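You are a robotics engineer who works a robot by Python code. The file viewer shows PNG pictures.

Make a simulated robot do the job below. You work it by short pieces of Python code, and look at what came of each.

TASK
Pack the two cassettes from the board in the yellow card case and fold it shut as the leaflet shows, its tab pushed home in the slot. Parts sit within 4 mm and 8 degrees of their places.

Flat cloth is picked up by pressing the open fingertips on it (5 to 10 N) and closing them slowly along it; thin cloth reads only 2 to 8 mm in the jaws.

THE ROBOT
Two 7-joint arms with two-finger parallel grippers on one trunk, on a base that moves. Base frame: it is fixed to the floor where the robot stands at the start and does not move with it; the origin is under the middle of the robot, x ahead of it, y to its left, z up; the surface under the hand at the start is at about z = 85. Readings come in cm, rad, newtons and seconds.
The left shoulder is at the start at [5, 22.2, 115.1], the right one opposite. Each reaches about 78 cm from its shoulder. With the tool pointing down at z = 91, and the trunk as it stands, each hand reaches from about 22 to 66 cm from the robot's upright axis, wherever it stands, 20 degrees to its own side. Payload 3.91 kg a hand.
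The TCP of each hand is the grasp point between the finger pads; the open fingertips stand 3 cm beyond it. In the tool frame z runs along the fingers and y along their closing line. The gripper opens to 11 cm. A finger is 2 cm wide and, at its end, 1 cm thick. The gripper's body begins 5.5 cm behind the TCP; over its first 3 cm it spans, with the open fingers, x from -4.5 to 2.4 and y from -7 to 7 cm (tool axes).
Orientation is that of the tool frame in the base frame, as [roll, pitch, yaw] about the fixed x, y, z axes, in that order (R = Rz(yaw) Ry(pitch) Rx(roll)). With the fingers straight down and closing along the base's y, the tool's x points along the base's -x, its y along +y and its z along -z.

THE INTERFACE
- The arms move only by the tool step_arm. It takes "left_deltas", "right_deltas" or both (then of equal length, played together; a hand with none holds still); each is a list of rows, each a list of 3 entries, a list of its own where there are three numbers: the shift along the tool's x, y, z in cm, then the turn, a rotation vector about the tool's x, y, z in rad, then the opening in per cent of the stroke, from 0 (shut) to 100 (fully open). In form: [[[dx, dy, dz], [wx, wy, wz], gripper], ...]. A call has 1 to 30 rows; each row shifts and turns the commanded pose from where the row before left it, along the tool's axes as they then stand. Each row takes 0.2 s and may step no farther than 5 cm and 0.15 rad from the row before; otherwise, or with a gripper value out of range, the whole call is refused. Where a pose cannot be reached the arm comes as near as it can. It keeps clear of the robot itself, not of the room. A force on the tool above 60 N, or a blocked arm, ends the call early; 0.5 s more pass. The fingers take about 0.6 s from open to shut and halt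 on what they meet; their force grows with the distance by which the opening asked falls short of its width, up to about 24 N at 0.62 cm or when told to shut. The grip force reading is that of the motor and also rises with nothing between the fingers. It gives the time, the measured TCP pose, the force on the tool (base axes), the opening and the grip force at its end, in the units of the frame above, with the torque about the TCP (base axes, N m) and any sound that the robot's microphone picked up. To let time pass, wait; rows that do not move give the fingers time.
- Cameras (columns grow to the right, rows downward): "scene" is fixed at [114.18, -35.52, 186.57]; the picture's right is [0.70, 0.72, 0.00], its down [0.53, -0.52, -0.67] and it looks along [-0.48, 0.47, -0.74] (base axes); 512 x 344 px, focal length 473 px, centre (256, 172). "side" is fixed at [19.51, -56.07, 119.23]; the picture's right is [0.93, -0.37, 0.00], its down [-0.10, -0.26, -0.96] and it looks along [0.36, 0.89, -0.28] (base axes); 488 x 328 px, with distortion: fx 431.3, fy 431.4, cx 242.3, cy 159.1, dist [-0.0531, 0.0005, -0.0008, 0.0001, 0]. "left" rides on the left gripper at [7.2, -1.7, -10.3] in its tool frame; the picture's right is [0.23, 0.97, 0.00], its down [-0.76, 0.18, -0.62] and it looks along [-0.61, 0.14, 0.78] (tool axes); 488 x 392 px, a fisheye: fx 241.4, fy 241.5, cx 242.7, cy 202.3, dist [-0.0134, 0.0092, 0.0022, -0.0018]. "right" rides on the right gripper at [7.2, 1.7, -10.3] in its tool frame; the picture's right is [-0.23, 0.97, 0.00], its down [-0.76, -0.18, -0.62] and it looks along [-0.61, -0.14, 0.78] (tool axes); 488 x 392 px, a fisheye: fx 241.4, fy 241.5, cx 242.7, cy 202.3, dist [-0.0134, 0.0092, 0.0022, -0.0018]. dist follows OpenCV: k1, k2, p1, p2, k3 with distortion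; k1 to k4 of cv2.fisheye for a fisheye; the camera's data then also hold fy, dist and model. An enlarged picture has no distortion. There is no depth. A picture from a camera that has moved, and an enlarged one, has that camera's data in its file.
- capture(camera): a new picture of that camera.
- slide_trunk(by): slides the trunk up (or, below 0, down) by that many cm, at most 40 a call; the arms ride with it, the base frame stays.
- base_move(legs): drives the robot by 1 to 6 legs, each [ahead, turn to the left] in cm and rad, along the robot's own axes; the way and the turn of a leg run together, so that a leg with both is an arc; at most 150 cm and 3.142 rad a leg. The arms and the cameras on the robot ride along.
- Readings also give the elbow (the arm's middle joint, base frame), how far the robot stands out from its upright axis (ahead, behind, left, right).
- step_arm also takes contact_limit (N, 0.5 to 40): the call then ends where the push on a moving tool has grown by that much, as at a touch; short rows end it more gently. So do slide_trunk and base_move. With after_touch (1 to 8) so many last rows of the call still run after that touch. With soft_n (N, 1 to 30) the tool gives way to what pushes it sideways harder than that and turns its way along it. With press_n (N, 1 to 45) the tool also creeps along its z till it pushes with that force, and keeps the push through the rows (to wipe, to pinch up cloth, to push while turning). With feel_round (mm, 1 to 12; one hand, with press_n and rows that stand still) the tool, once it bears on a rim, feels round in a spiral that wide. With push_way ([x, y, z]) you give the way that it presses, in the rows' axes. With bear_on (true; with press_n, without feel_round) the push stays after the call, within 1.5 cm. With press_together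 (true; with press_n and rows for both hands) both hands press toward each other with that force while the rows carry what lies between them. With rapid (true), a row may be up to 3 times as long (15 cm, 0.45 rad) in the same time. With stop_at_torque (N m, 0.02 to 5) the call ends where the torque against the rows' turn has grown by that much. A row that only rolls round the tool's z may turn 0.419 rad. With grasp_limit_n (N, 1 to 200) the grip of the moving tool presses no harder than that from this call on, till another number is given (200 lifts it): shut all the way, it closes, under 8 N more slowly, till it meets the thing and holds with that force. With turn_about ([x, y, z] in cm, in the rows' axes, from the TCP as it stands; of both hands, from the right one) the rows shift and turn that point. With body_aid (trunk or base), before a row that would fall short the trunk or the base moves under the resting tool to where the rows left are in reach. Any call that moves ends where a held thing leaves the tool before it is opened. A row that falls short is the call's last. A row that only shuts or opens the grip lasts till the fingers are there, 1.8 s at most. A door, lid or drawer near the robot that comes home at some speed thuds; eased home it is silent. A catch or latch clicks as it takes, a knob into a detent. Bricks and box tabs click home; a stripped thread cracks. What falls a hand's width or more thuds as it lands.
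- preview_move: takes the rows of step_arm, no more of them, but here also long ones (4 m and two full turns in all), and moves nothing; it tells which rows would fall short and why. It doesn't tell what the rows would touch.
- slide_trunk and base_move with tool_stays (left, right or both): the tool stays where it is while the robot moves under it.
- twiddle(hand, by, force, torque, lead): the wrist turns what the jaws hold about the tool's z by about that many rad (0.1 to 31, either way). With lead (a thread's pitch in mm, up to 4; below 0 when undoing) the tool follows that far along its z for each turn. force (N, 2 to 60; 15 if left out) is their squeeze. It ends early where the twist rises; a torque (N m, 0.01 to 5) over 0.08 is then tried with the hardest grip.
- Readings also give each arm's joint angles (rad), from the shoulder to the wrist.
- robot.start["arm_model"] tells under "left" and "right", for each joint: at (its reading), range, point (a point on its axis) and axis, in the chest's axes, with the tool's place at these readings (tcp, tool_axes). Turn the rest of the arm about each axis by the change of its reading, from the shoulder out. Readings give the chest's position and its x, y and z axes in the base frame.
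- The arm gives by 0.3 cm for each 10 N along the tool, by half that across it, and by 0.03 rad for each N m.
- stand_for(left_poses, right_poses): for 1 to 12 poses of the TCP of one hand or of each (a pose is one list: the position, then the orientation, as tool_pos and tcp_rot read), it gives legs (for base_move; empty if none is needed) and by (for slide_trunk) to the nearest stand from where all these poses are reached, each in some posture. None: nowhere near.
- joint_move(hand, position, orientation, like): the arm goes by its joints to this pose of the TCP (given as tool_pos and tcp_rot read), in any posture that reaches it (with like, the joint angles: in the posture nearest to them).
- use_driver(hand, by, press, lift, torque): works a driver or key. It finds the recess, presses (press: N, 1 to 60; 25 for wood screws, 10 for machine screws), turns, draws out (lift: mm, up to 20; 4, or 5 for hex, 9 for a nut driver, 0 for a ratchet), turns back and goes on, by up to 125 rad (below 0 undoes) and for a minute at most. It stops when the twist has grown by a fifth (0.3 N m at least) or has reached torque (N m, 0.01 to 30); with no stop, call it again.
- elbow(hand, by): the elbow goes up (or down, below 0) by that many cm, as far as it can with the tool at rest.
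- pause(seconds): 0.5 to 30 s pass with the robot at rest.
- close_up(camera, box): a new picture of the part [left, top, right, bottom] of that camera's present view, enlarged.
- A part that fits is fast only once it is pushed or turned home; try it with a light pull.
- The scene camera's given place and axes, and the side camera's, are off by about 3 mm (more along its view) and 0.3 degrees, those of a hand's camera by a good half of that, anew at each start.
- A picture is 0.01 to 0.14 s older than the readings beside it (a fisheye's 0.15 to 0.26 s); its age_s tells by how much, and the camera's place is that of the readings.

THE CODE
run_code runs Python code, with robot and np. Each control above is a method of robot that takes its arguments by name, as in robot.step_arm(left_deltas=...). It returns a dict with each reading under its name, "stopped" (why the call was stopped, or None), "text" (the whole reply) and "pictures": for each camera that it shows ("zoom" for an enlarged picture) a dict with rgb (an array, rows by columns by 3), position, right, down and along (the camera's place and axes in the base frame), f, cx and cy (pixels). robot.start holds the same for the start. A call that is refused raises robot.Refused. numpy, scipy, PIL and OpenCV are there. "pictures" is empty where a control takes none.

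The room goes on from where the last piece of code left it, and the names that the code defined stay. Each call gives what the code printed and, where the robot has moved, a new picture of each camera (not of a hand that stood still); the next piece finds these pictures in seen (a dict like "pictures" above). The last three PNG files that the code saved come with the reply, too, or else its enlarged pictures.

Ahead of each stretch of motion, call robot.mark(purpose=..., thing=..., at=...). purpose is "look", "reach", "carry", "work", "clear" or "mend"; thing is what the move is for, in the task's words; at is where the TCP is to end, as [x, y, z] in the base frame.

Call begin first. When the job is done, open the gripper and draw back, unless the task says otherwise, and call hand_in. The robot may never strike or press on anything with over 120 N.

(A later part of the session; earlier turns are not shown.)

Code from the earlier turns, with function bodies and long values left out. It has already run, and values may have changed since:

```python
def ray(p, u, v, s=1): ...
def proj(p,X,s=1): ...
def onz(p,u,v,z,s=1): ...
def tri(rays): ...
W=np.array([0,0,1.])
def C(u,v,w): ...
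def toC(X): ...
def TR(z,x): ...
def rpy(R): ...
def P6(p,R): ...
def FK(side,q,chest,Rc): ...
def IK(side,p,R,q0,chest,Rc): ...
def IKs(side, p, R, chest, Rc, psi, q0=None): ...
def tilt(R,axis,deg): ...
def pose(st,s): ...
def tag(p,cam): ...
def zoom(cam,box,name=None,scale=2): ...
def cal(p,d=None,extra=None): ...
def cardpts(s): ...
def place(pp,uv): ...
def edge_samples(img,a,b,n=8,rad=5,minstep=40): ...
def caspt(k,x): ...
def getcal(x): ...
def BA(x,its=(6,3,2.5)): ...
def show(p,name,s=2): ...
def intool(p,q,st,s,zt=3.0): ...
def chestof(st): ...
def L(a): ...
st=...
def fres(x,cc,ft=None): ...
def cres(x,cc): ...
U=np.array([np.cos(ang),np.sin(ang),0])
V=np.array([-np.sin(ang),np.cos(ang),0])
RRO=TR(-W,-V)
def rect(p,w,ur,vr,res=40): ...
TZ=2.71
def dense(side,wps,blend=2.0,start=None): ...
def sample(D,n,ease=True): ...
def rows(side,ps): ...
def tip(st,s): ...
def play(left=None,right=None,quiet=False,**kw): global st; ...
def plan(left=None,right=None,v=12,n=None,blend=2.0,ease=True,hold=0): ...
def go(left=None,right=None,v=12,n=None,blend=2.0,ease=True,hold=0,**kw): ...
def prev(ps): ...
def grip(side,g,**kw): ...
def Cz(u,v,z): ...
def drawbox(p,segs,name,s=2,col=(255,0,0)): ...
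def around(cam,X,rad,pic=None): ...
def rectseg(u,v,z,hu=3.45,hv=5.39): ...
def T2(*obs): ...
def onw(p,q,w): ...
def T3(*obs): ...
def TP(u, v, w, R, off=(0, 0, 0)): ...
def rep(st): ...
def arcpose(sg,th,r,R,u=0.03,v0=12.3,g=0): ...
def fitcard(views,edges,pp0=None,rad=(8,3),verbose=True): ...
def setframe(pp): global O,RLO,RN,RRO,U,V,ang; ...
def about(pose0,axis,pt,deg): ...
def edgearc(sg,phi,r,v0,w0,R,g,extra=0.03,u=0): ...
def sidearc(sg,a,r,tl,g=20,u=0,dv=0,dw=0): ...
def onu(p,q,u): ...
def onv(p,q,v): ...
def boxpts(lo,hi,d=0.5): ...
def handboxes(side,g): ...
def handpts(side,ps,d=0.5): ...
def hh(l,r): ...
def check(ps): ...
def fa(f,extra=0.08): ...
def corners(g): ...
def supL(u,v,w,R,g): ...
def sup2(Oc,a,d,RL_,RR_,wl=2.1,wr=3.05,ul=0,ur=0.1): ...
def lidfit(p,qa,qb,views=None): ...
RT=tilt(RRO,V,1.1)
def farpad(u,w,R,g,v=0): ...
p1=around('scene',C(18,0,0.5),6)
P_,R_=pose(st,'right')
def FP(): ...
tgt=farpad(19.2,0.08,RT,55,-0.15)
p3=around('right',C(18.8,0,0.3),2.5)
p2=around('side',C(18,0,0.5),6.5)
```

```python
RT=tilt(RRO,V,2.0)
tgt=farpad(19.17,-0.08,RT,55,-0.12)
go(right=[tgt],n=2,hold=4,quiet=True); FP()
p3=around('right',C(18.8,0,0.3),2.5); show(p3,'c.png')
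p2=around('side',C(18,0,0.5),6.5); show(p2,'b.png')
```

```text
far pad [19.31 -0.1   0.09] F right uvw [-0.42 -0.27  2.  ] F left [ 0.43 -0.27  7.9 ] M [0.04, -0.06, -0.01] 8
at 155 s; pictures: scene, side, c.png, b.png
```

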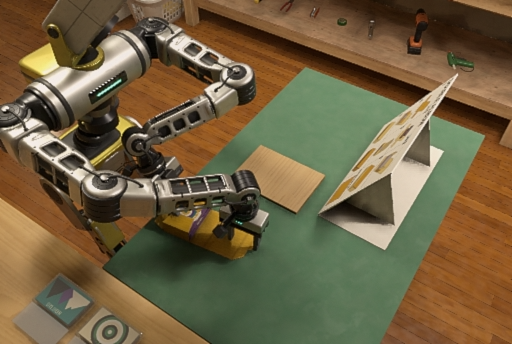

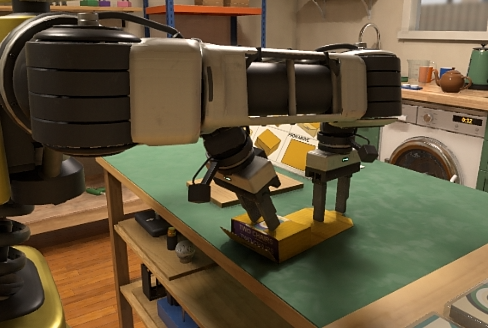

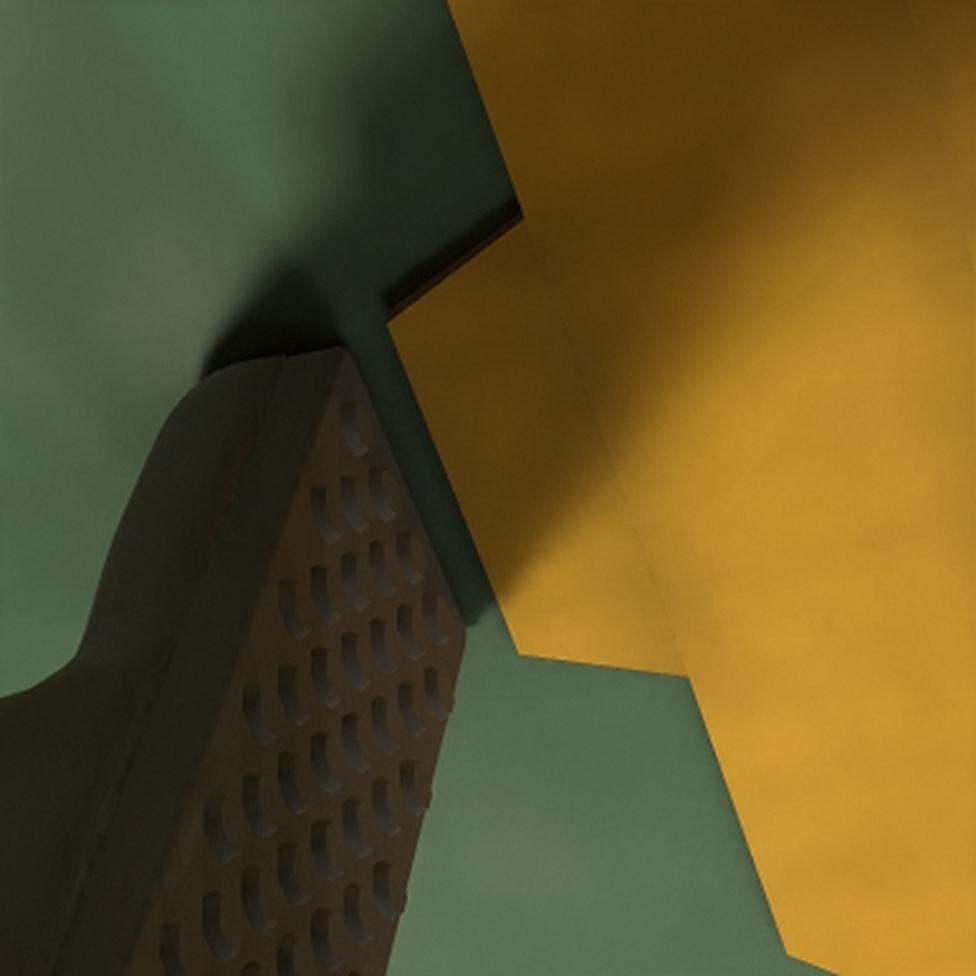

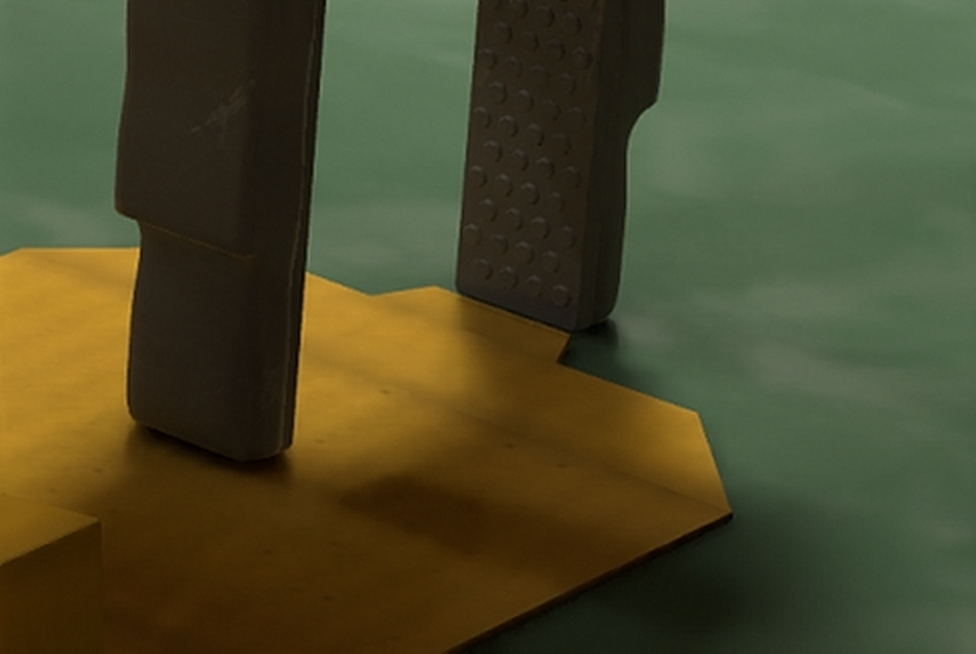

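```python
p2=around('side',C(17,0,0.5),6.5); show(p2,'b.png')
p1=around('scene',C(18,0,0.5),6); show(p1,'a.png')
p3=around('right',C(19.2,-1,0.1),2.2); show(p3,'c.png')
```

```text
at 155 s; pictures: b.png, a.png, c.png
```

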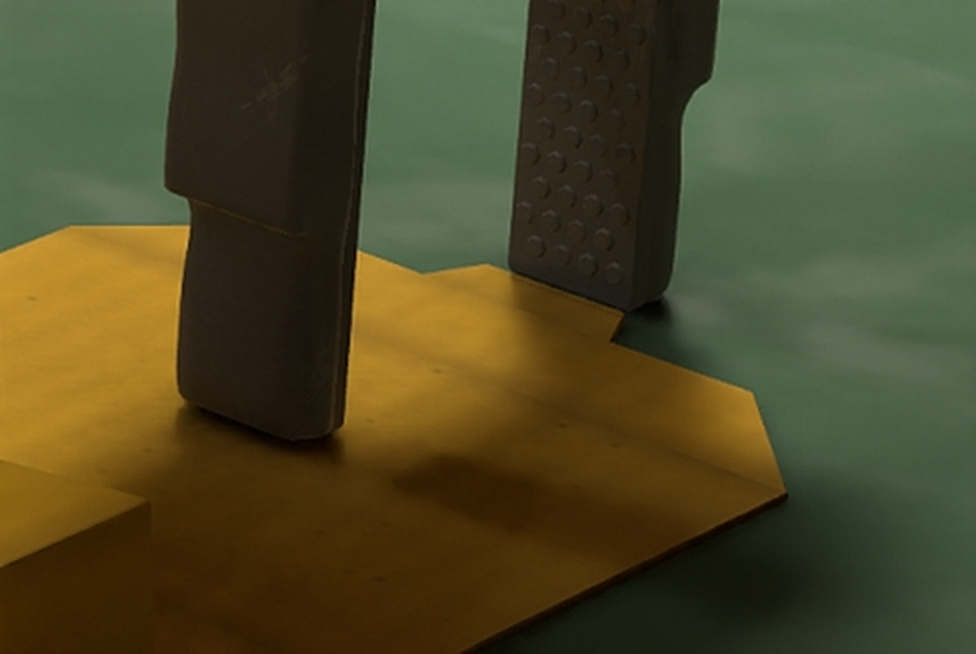

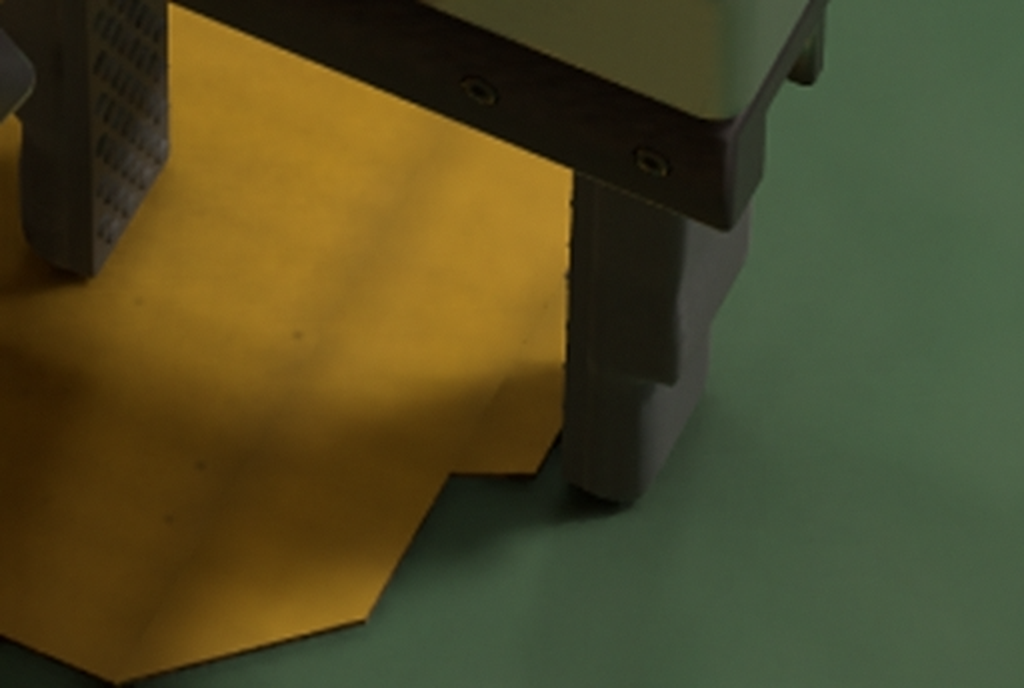

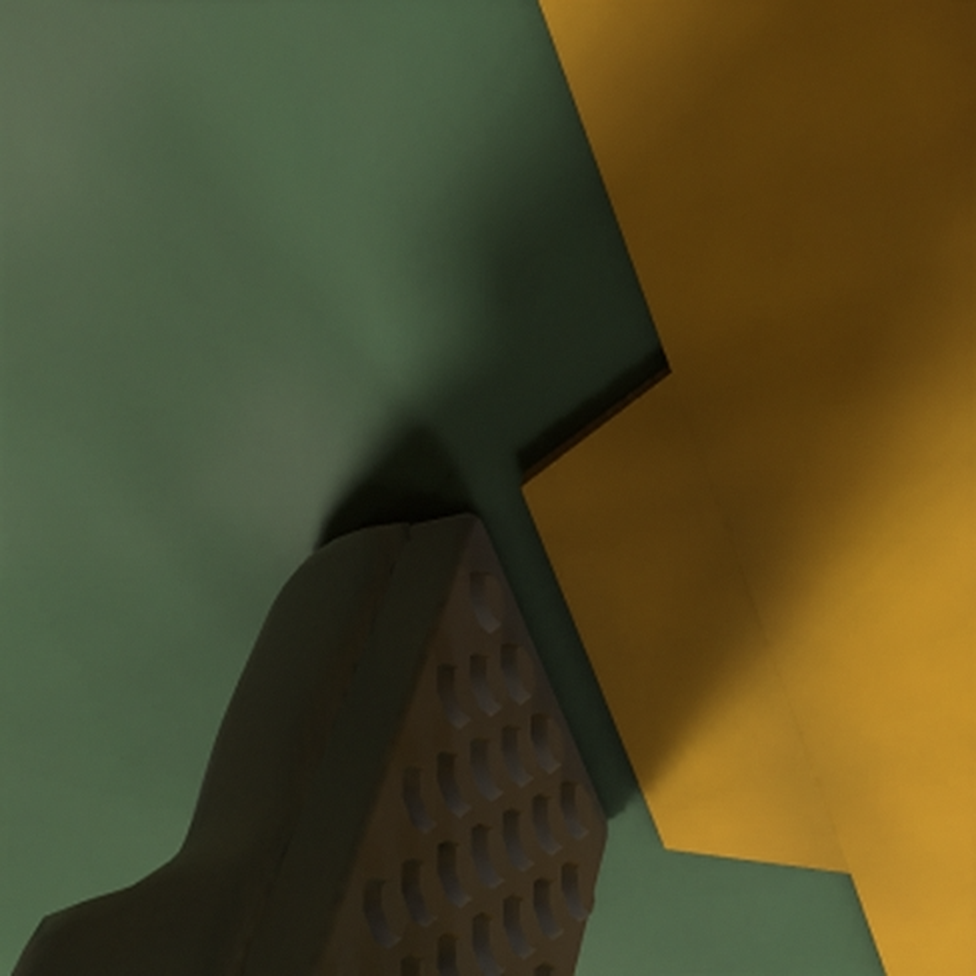

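```python
print('near pad corner',T2((p1,(92,276)),(p2,(343,428))))
print('far pad corner',T2((p1,(566,480)),(p2,(631,310))), T2((p1,(566,480)),(p2,(631,310)),(p3,(478,515))))
print('tab corner',T2((p1,(536,473)),(p2,(623,311))), T2((p1,(536,473)),(p2,(623,311)),(p3,(522,487))))
print('tab root',T2((p1,(451,474)),(p2,(611,342))), T2((p1,(451,474)),(p2,(611,342)),(p3,(670,371))))
print('lip corner',T2((p1,(364,620)),(p2,(753,392))))
print('lip hinge',T2((p1,(117,682)),(p2,(787,494))))
print(st['right_finger_gap'],st['right_finger_force'],p2['cx'],p2['cy'],p2['f'],p2['along'])
pa=around('side',C(17,0,0.5),6.5); print(pa['cx'],pa['cy'],pa['along'])
import cv2
print(cv2.phaseCorrelate(np.float32(pa['rgb'].mean(2)),np.float32(p2['rgb'].mean(2))))
p4=around('right',C(16.3,-0.5,0.1),5); show(p4,'c.png')
```

```text
near pad corner (array([13.26, -1.03,  0.22]), array([0.03, 0.03]))
far pad corner (array([19.46, -1.01,  0.01]), array([0., 0.])) (array([19.43, -1.02,  0.01]), array([0.03, 0.02, 0.04]))
tab corner (array([19.13, -1.12,  0.12]), array([0.01, 0.01])) (array([19.12, -1.15,  0.12]), array([0.02, 0.03, 0.04]))
tab root (array([18.24, -1.56,  0.09]), array([0., 0.])) (array([18.23, -1.57,  0.09]), array([0.01, 0.01, 0.02]))
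lip corner (array([18.21, -3.76,  0.12]), array([0.01, 0.01]))
lip hinge (array([16.02, -5.72,  0.08]), array([0.02, 0.02]))
5.98 0.1 -436.9 -250.0 3204.9 [ 0.36  0.89 -0.28]
-436.9 -250.0 [ 0.36  0.89 -0.28]
((-0.011646031774290577, -0.0010918480039663336), 0.9513089335123698)
at 155 s; pictures: c.png
```

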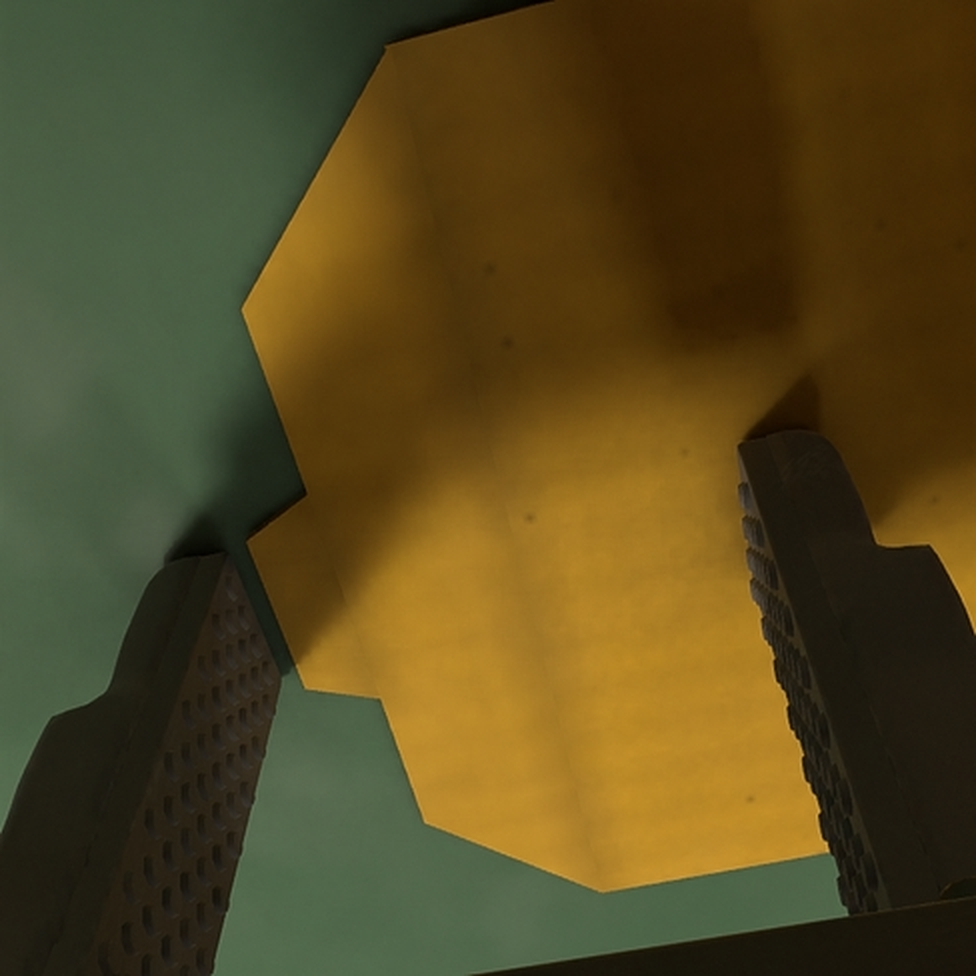

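```python
tgt=farpad(18.86,0.03,RT,55,-0.12)
robot.mark(purpose='work',thing='tab of the card case',at=L(farpad(17.4,0.5,RT,55)[0]))
go(right=[tgt],n=2,hold=3,quiet=True); FP()
p3=around('right',C(18.8,0,0.3),2.5); show(p3,'c.png')
p2=around('side',C(17,0,0.5),6.5); show(p2,'b.png')
```

```text
far pad [18.91 -0.02  0.04] F right uvw [ 3.7  -0.08  0.5 ] F left [-1.2   0.23  7.6 ] M [0.03, -0.07, -0.03] 8
at 156 s; pictures: scene, side, c.png, b.png
```

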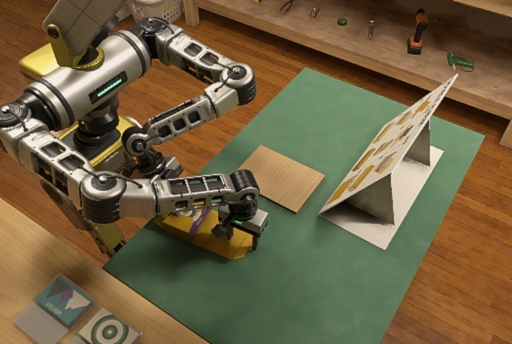

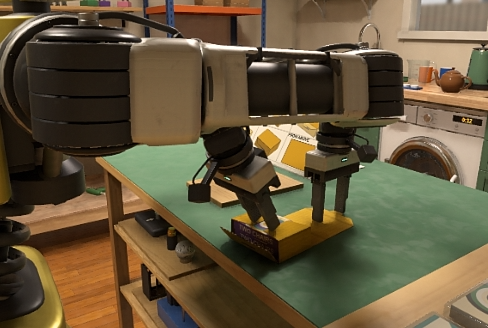

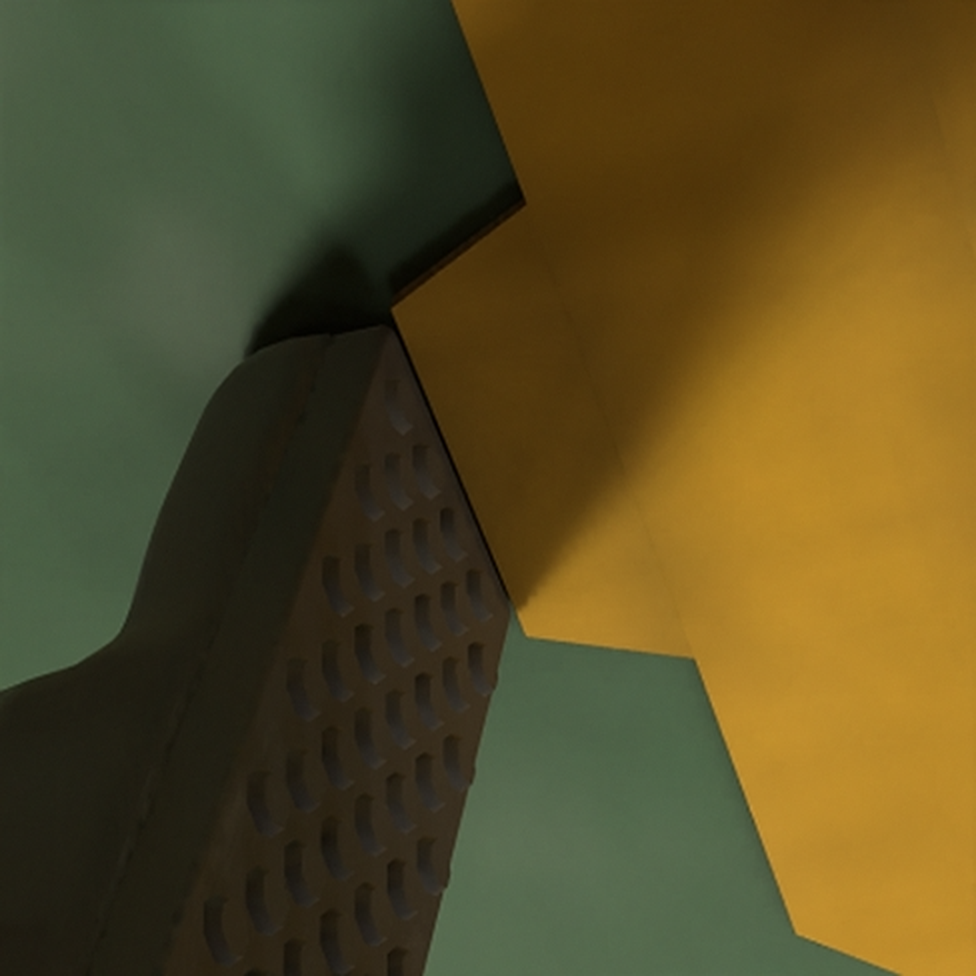

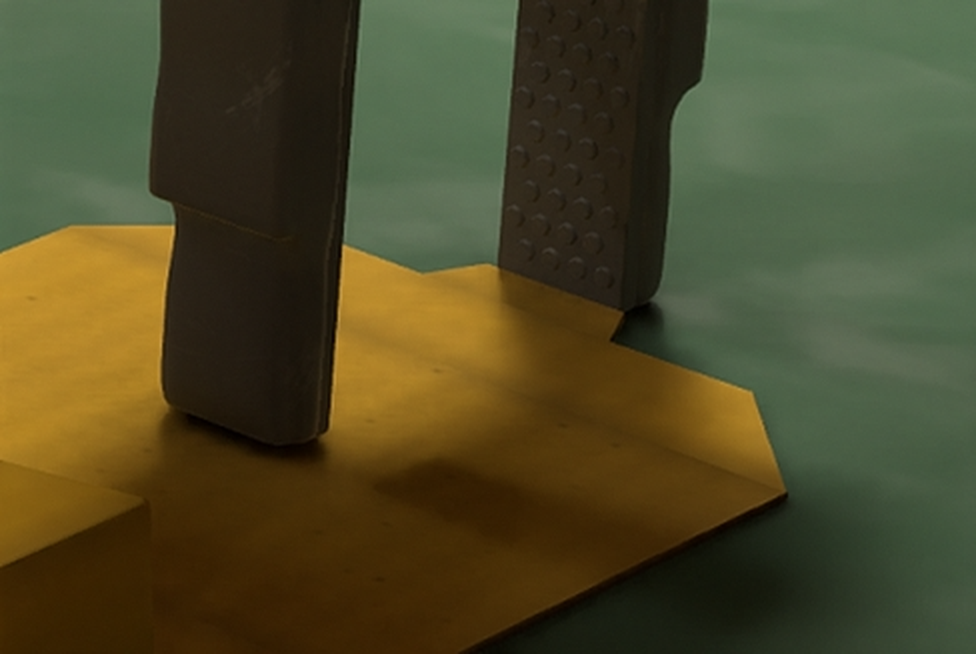

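```python
ps=[farpad(u,w,RT,55,-0.12) for u,w in [(18.86,0.2),(18.84,0.5),(18.78,0.75),(18.78,0.75),(18.78,0.75)]]
play(right=ps,quiet=True); FP()
p3=around('right',C(18.5,0,0.5),3); show(p3,'c.png')
p2=around('side',C(17,0,0.5),6.5); show(p2,'b.png')
```

```text
far pad [18.67 -0.04  0.68] F right uvw [ 0.05 -0.44  0.1 ] F left [-1.88  0.69  7.6 ] M [0.02, 0.0, 0.04] 8
at 157 s; pictures: scene, right, side, c.png, b.png
```

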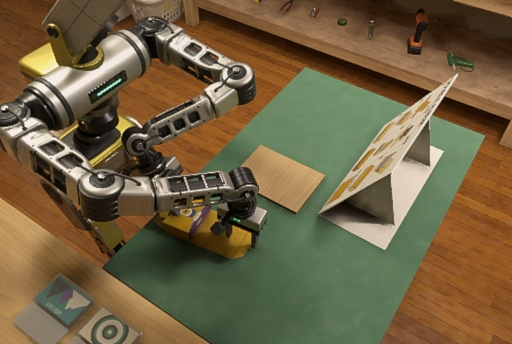

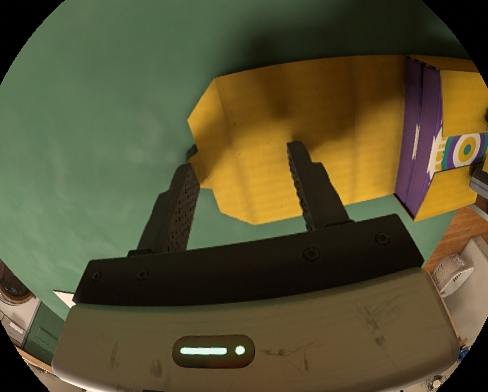

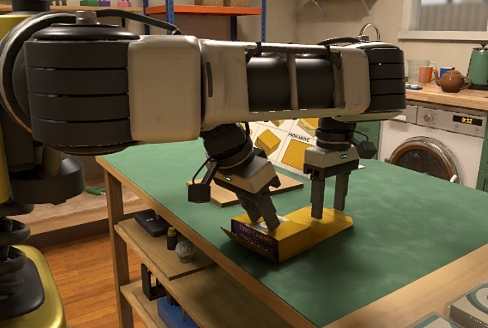

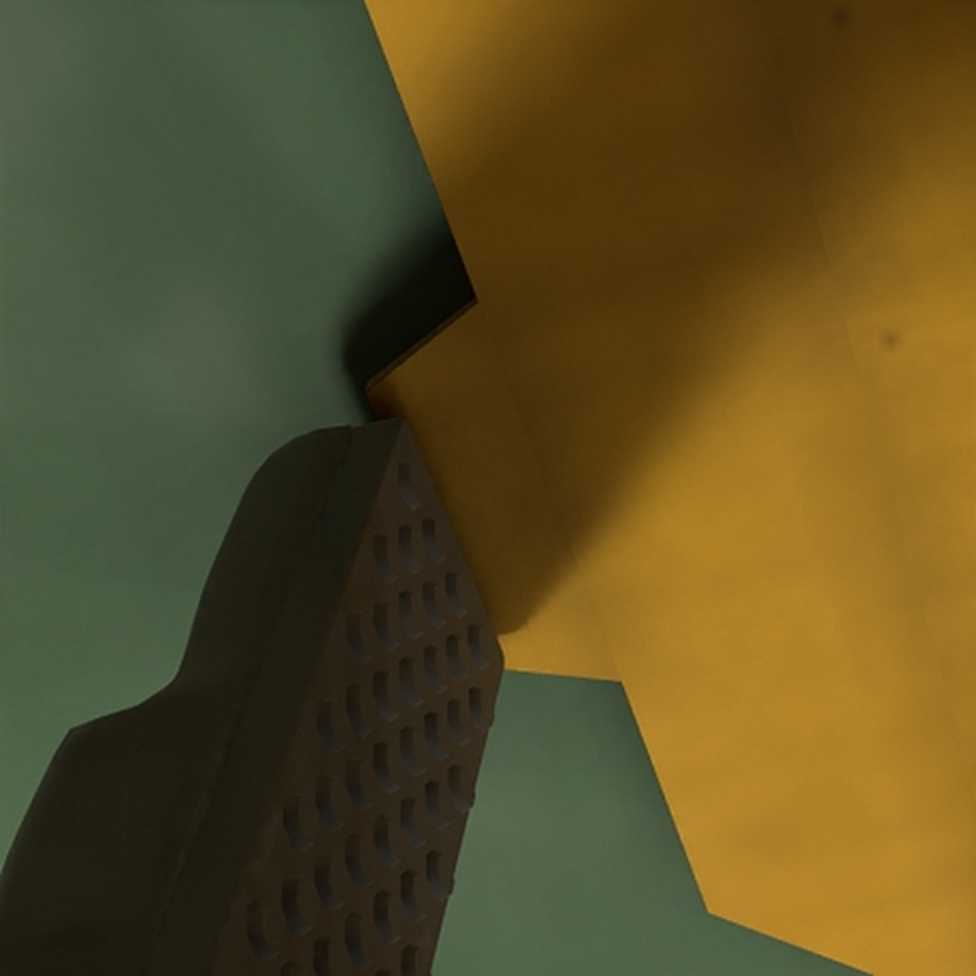

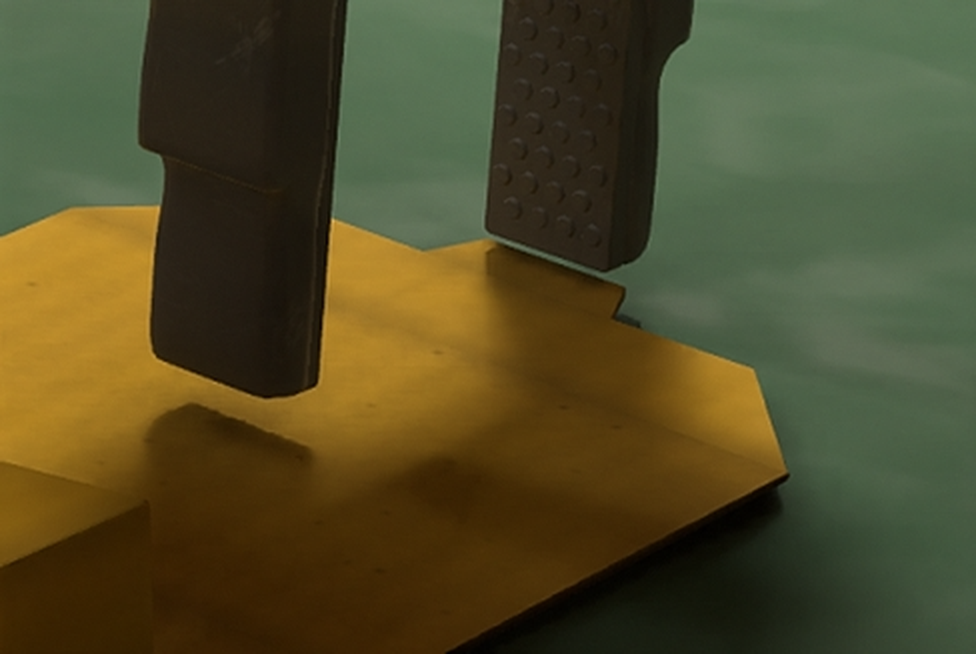

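```python
p1=around('scene',C(18,0,0.5),6); show(p1,'a.png')
print('tab corner',T2((p2,(624,287)),(p3,(367,392))), 'root',T2((p2,(611,318)),(p3,(478,300))),'finger',T2((p2,(607,271)),(p3,(402,418))))
for tau in (15,25,35):
    ps={'right':[farpad(19.3,0.8,tilt(RRO,V,5),30,-0.12),farpad(18.6,0.55,tilt(RRO,V,tau),30,-0.12),farpad(18.4,0.55,tilt(RRO,V,tau),14,-0.12)]}
    prev(ps)
ps={'right':[farpad(17.0,0.55,tilt(RRO,V,-12),14,-0.12)]}; prev(ps); check(ps)
print(st['right_joint angles'],st['right_elbow'])
```

```text
tab corner (array([19.14, -1.1 ,  0.46]), array([0., 0.])) root (array([18.25, -1.52,  0.41]), array([0., 0.])) finger (array([18.9 , -0.99,  0.71]), array([0.01, 0.01]))
preview: every row is in reach
preview: right hand would fall short: row 2, 3 (row 2: the arm is stretched; short by 0.2 cm and 0.175 rad; no clear posture reaches the last pose from here; it does with the base 10.0 cm ahead and 0.0 to the left; it does with the tool turned by [0.175, -0.489, 0.0] rad about the base axes; with body_aid the robot looks for a place from which the rows are in reach)
preview: right hand would fall short: row 2, 3 (row 2: the arm is stretched; short by 0.6 cm and 0.349 rad; no clear posture reaches the last pose from here; it does with the base 20.0 cm ahead and 0.0 to the left; with body_aid the robot looks for a place from which the rows are in reach)
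preview: every row is in reach
hand gap [9.]
right lowest [0.]
[1.545, 0.113, -1.789, 1.087, 1.674, -1.389, -0.78] [50.55, -15.92, 113.46]
at 157 s; pictures: scene, side, a.png
```

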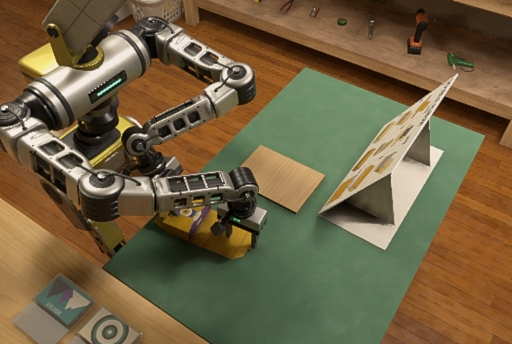

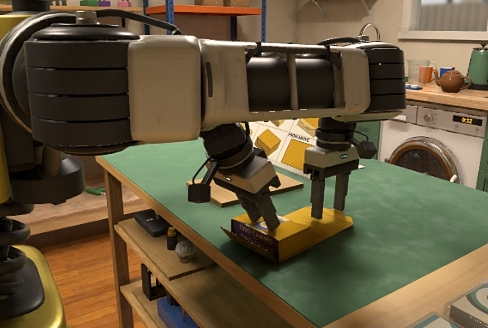

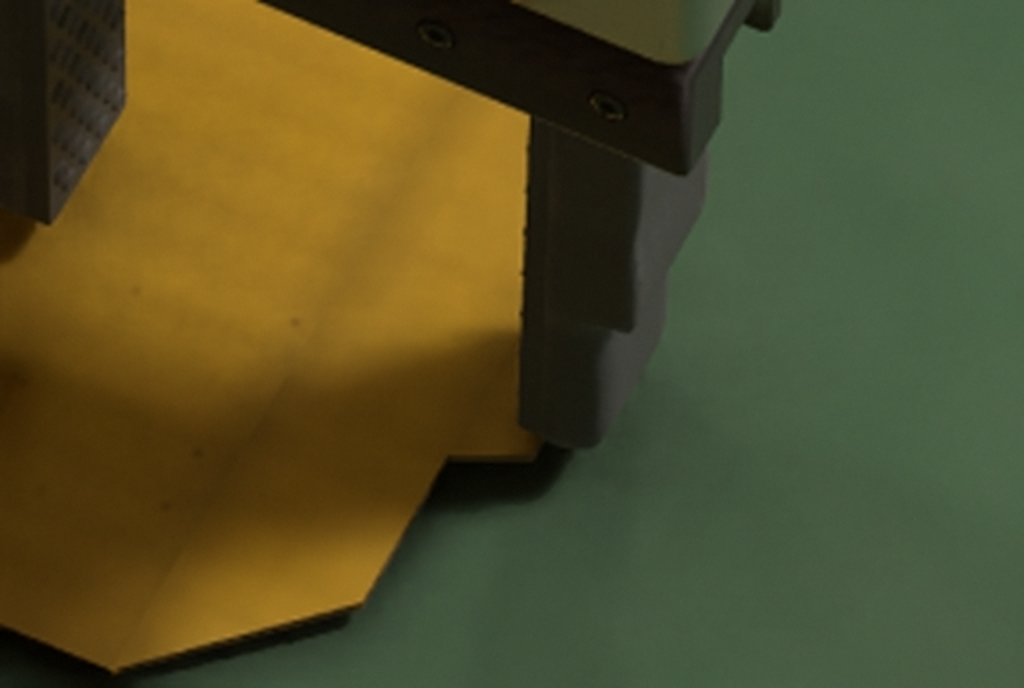

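```python
def fp(u,w,tau,g,v=-0.1): return farpad(u,w,tilt(RRO,V,tau),g,v)
ps=[fp(19.4,0.78,3,49),fp(19.8,0.75,4.5,42),fp(19.85,0.6,6,35),fp(19.6,0.35,7,30),fp(19.35,0.22,7,30),fp(19.15,0.21,7,30),
    fp(18.97,0.21,7.5,30),fp(18.90,0.25,10,30),fp(18.84,0.31,13,30),fp(18.80,0.33,13,30)]
ps+= [ps[-1]]*3
robot.mark(purpose='mend',thing='tab of the card case',at=L(ps[-1][0]))
prev({'right':ps})
play(right=ps,quiet=True); FP()
p3=around('right',C(18.5,0,0.5),3); show(p3,'c.png')
p2=around('side',C(17,0,0.5),6.5); show(p2,'b.png')
p1=around('scene',C(18,0,0.5),6); show(p1,'a.png')
```

```text
preview: every row is in reach
far pad [19.08 -0.14  0.35] F right uvw [ 3.05 -0.7   0.8 ] F left [-1.61 -0.05  8.2 ] M [0.02, -0.11, -0.01] 8
at 160 s; pictures: scene, right, side, c.png, b.png, a.png
```

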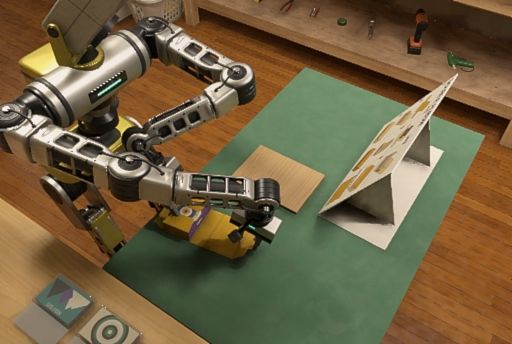

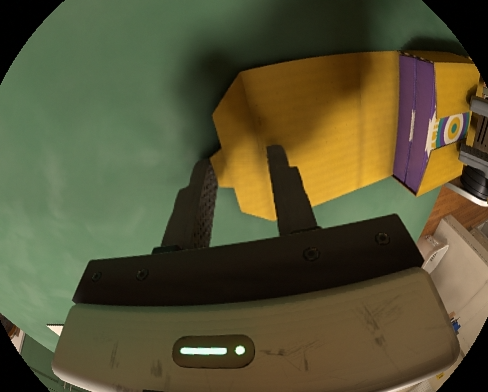

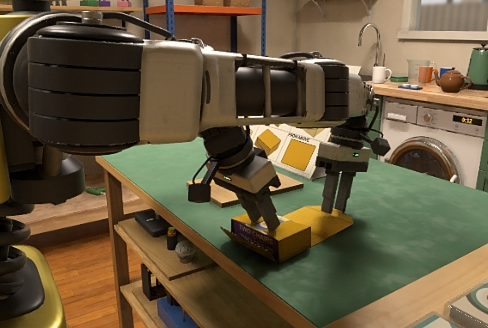

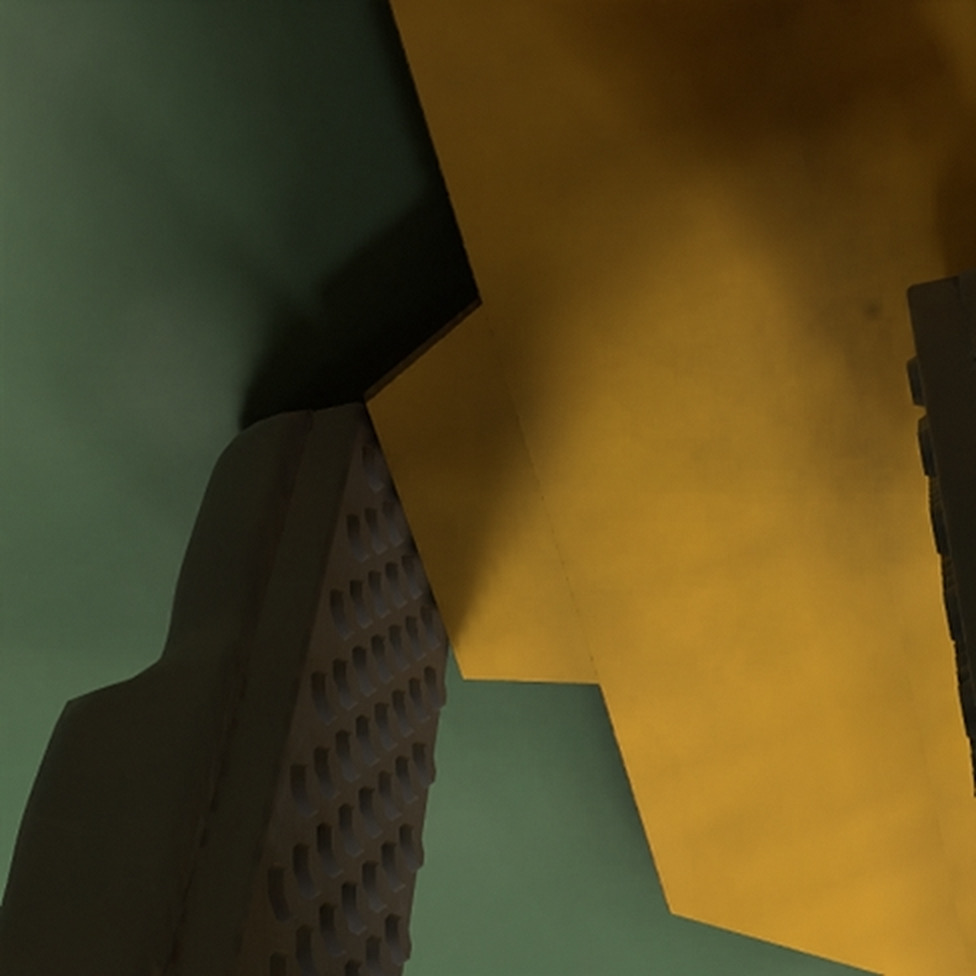

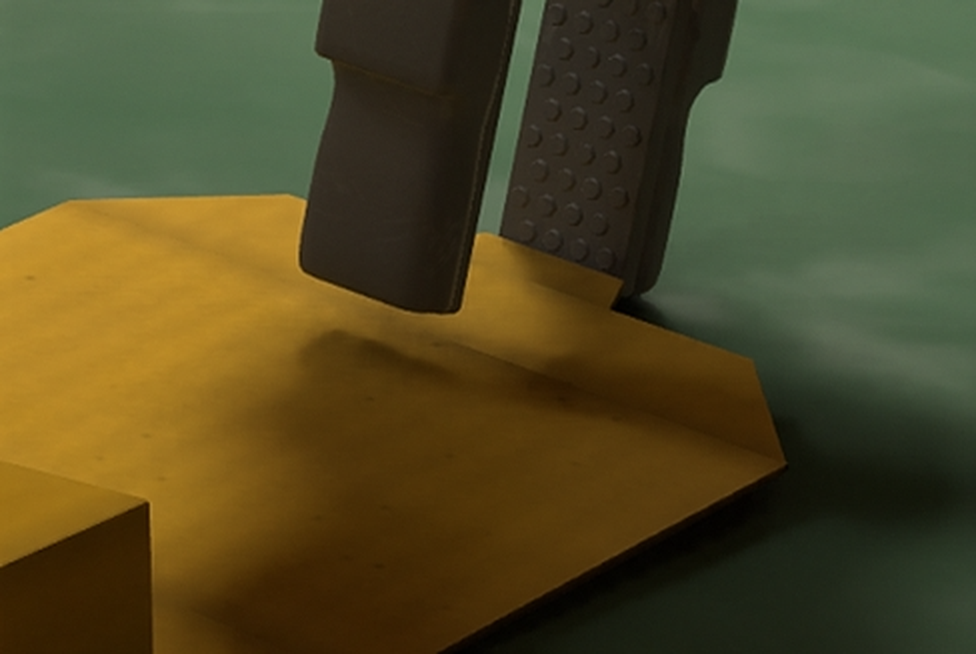

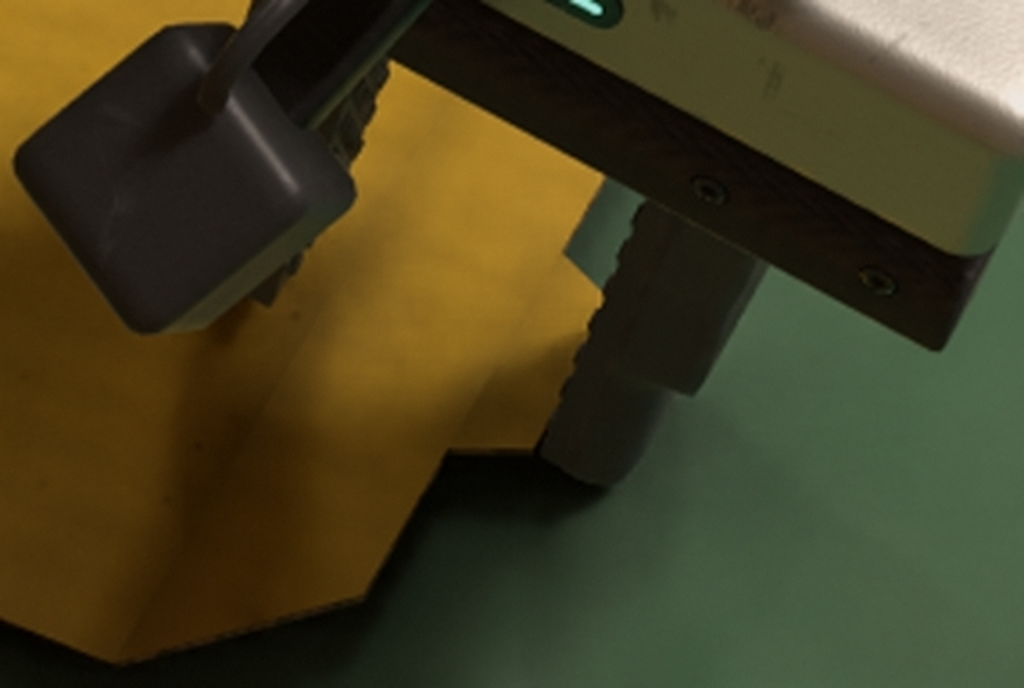

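```python
ps=[fp(18.83,0.34,10,30),fp(18.85,0.35,5,30),fp(18.85,0.36,0.5,30),fp(18.82,0.39,-2,30),fp(18.76,0.50,-3.6,30),fp(18.68,0.61,-5,30),fp(18.60,0.66,-5.5,30)]
ps+= [ps[-1]]*2
robot.mark(purpose='work',thing='tab of the card case',at=L(fp(17.2,0.6,-5.5,30)[0]))
play(right=ps,quiet=True); FP()
p3=around('right',C(18.0,0,0.5),3); show(p3,'c.png')
p2=around('side',C(17,0,0.5),6.5); show(p2,'b.png')
p1=around('scene',C(18,0,0.5),6); show(p1,'a.png')
```

```text
far pad [18.88 -0.06  0.63] F right uvw [3.66 0.68 0.6 ] F left [-1.93  1.14  7.9 ] M [0.08, -0.1, 0.03] 8
at 162 s; pictures: scene, right, side, c.png, b.png, a.png
```

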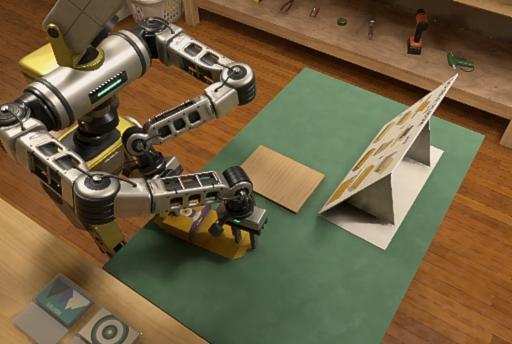

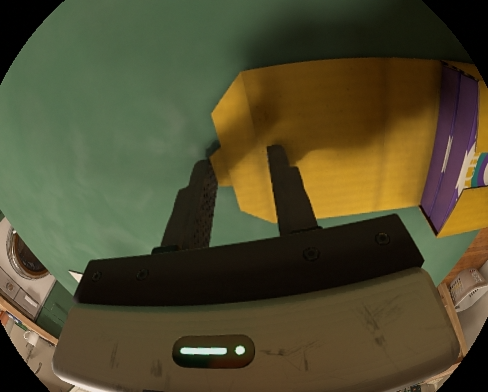

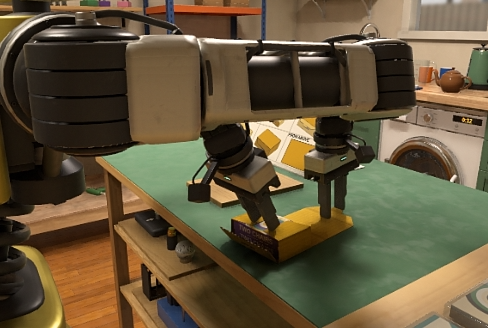

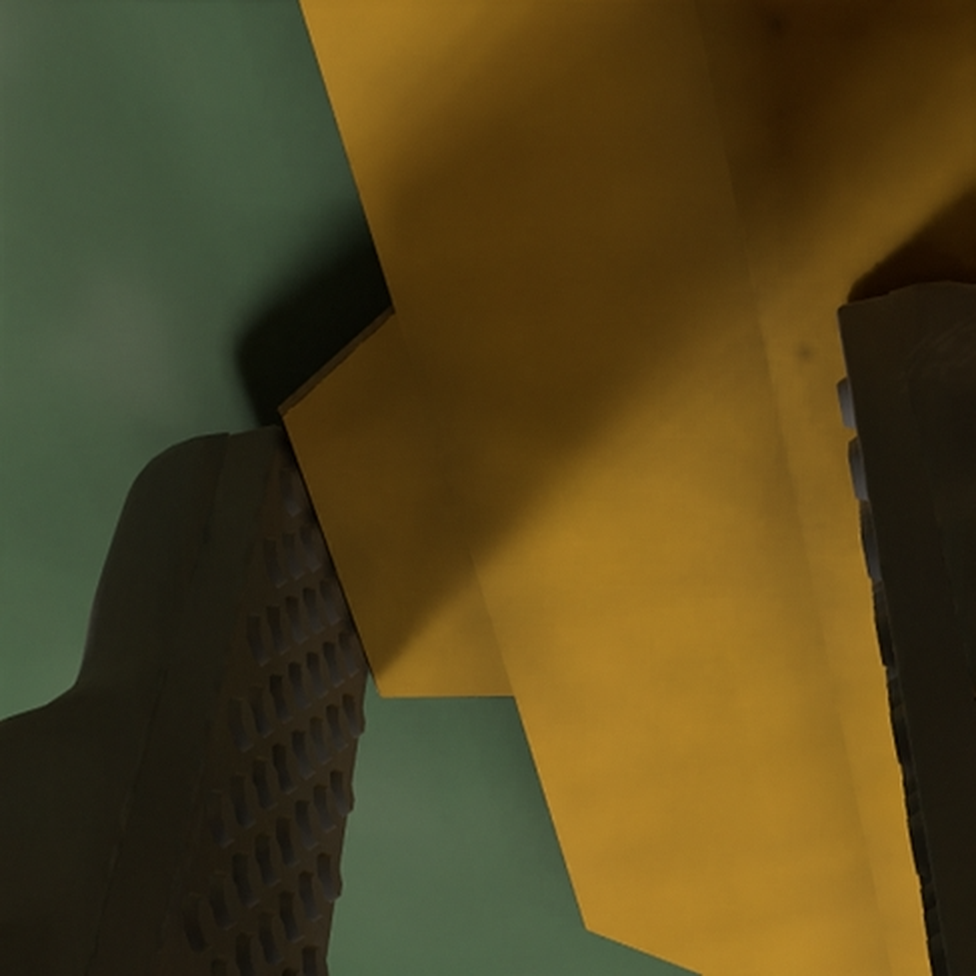

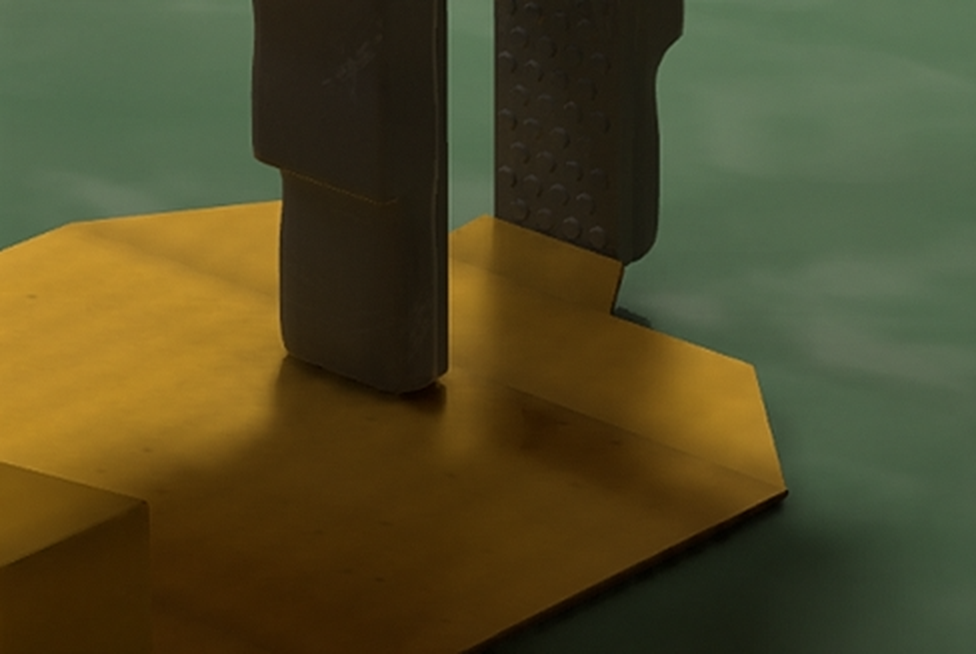

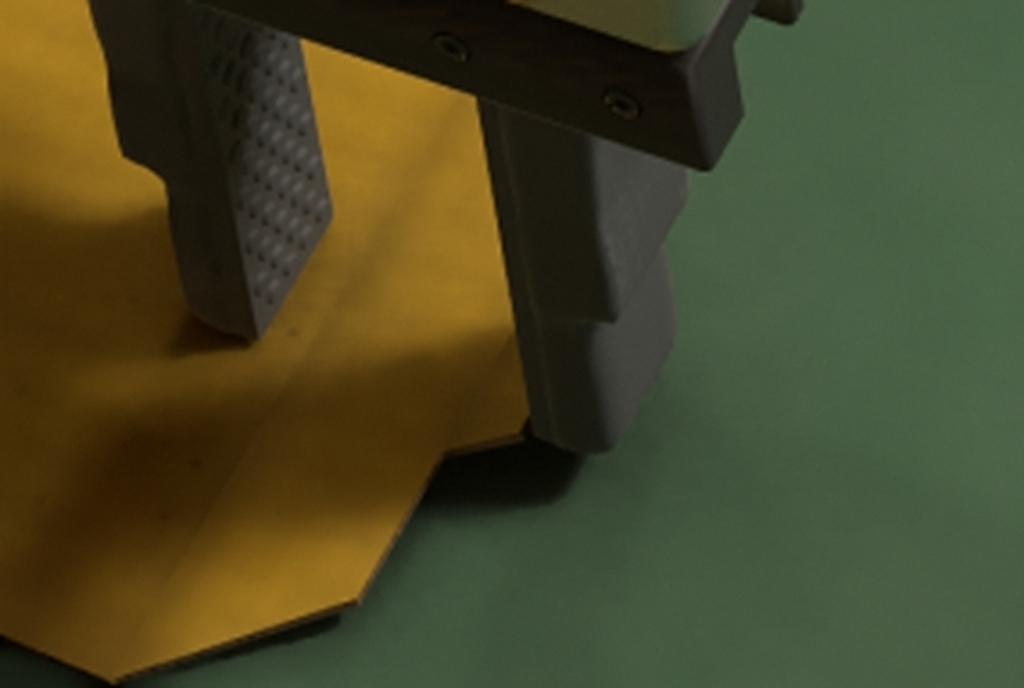

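```python
print('tab corner',T2((p1,(522,435)),(p2,(621,263)),(p3,(282,413))))
print('root',T2((p1,(445,451)),(p2,(611,313)),(p3,(394,312))))
print('lip corner',T2((p1,(357,601)),(p2,(752,364))), T2((p1,(114,680)),(p2,(786,490))))
print('finger',T2((p1,(531,434)),(p3,(282,425))))
print('near finger',T2((p1,(257,340)),(p2,(447,371)),(p3,(838,307))))
p4=around('right',C(18.9,-0.8,0.7),1.3); show(p4,'c.png')
p5=around('side',C(18.7,-0.8,0.7),3.5); show(p5,'b.png')
```

```text
tab corner (array([18.98, -1.17,  0.86]), array([0.01, 0.03, 0.04]))
root (array([18.19, -1.57,  0.53]), array([0.02, 0.02, 0.03]))
lip corner (array([18.14, -3.77,  0.52]), array([0.02, 0.02])) (array([16.  , -5.73,  0.13]), array([0.01, 0.01]))
finger (array([19.05, -1.1 ,  0.83]), array([0.01, 0.01]))
near finger (array([15.49, -1.02,  0.33]), array([0.05, 0.03, 0.06]))
at 162 s; pictures: c.png, b.png
```

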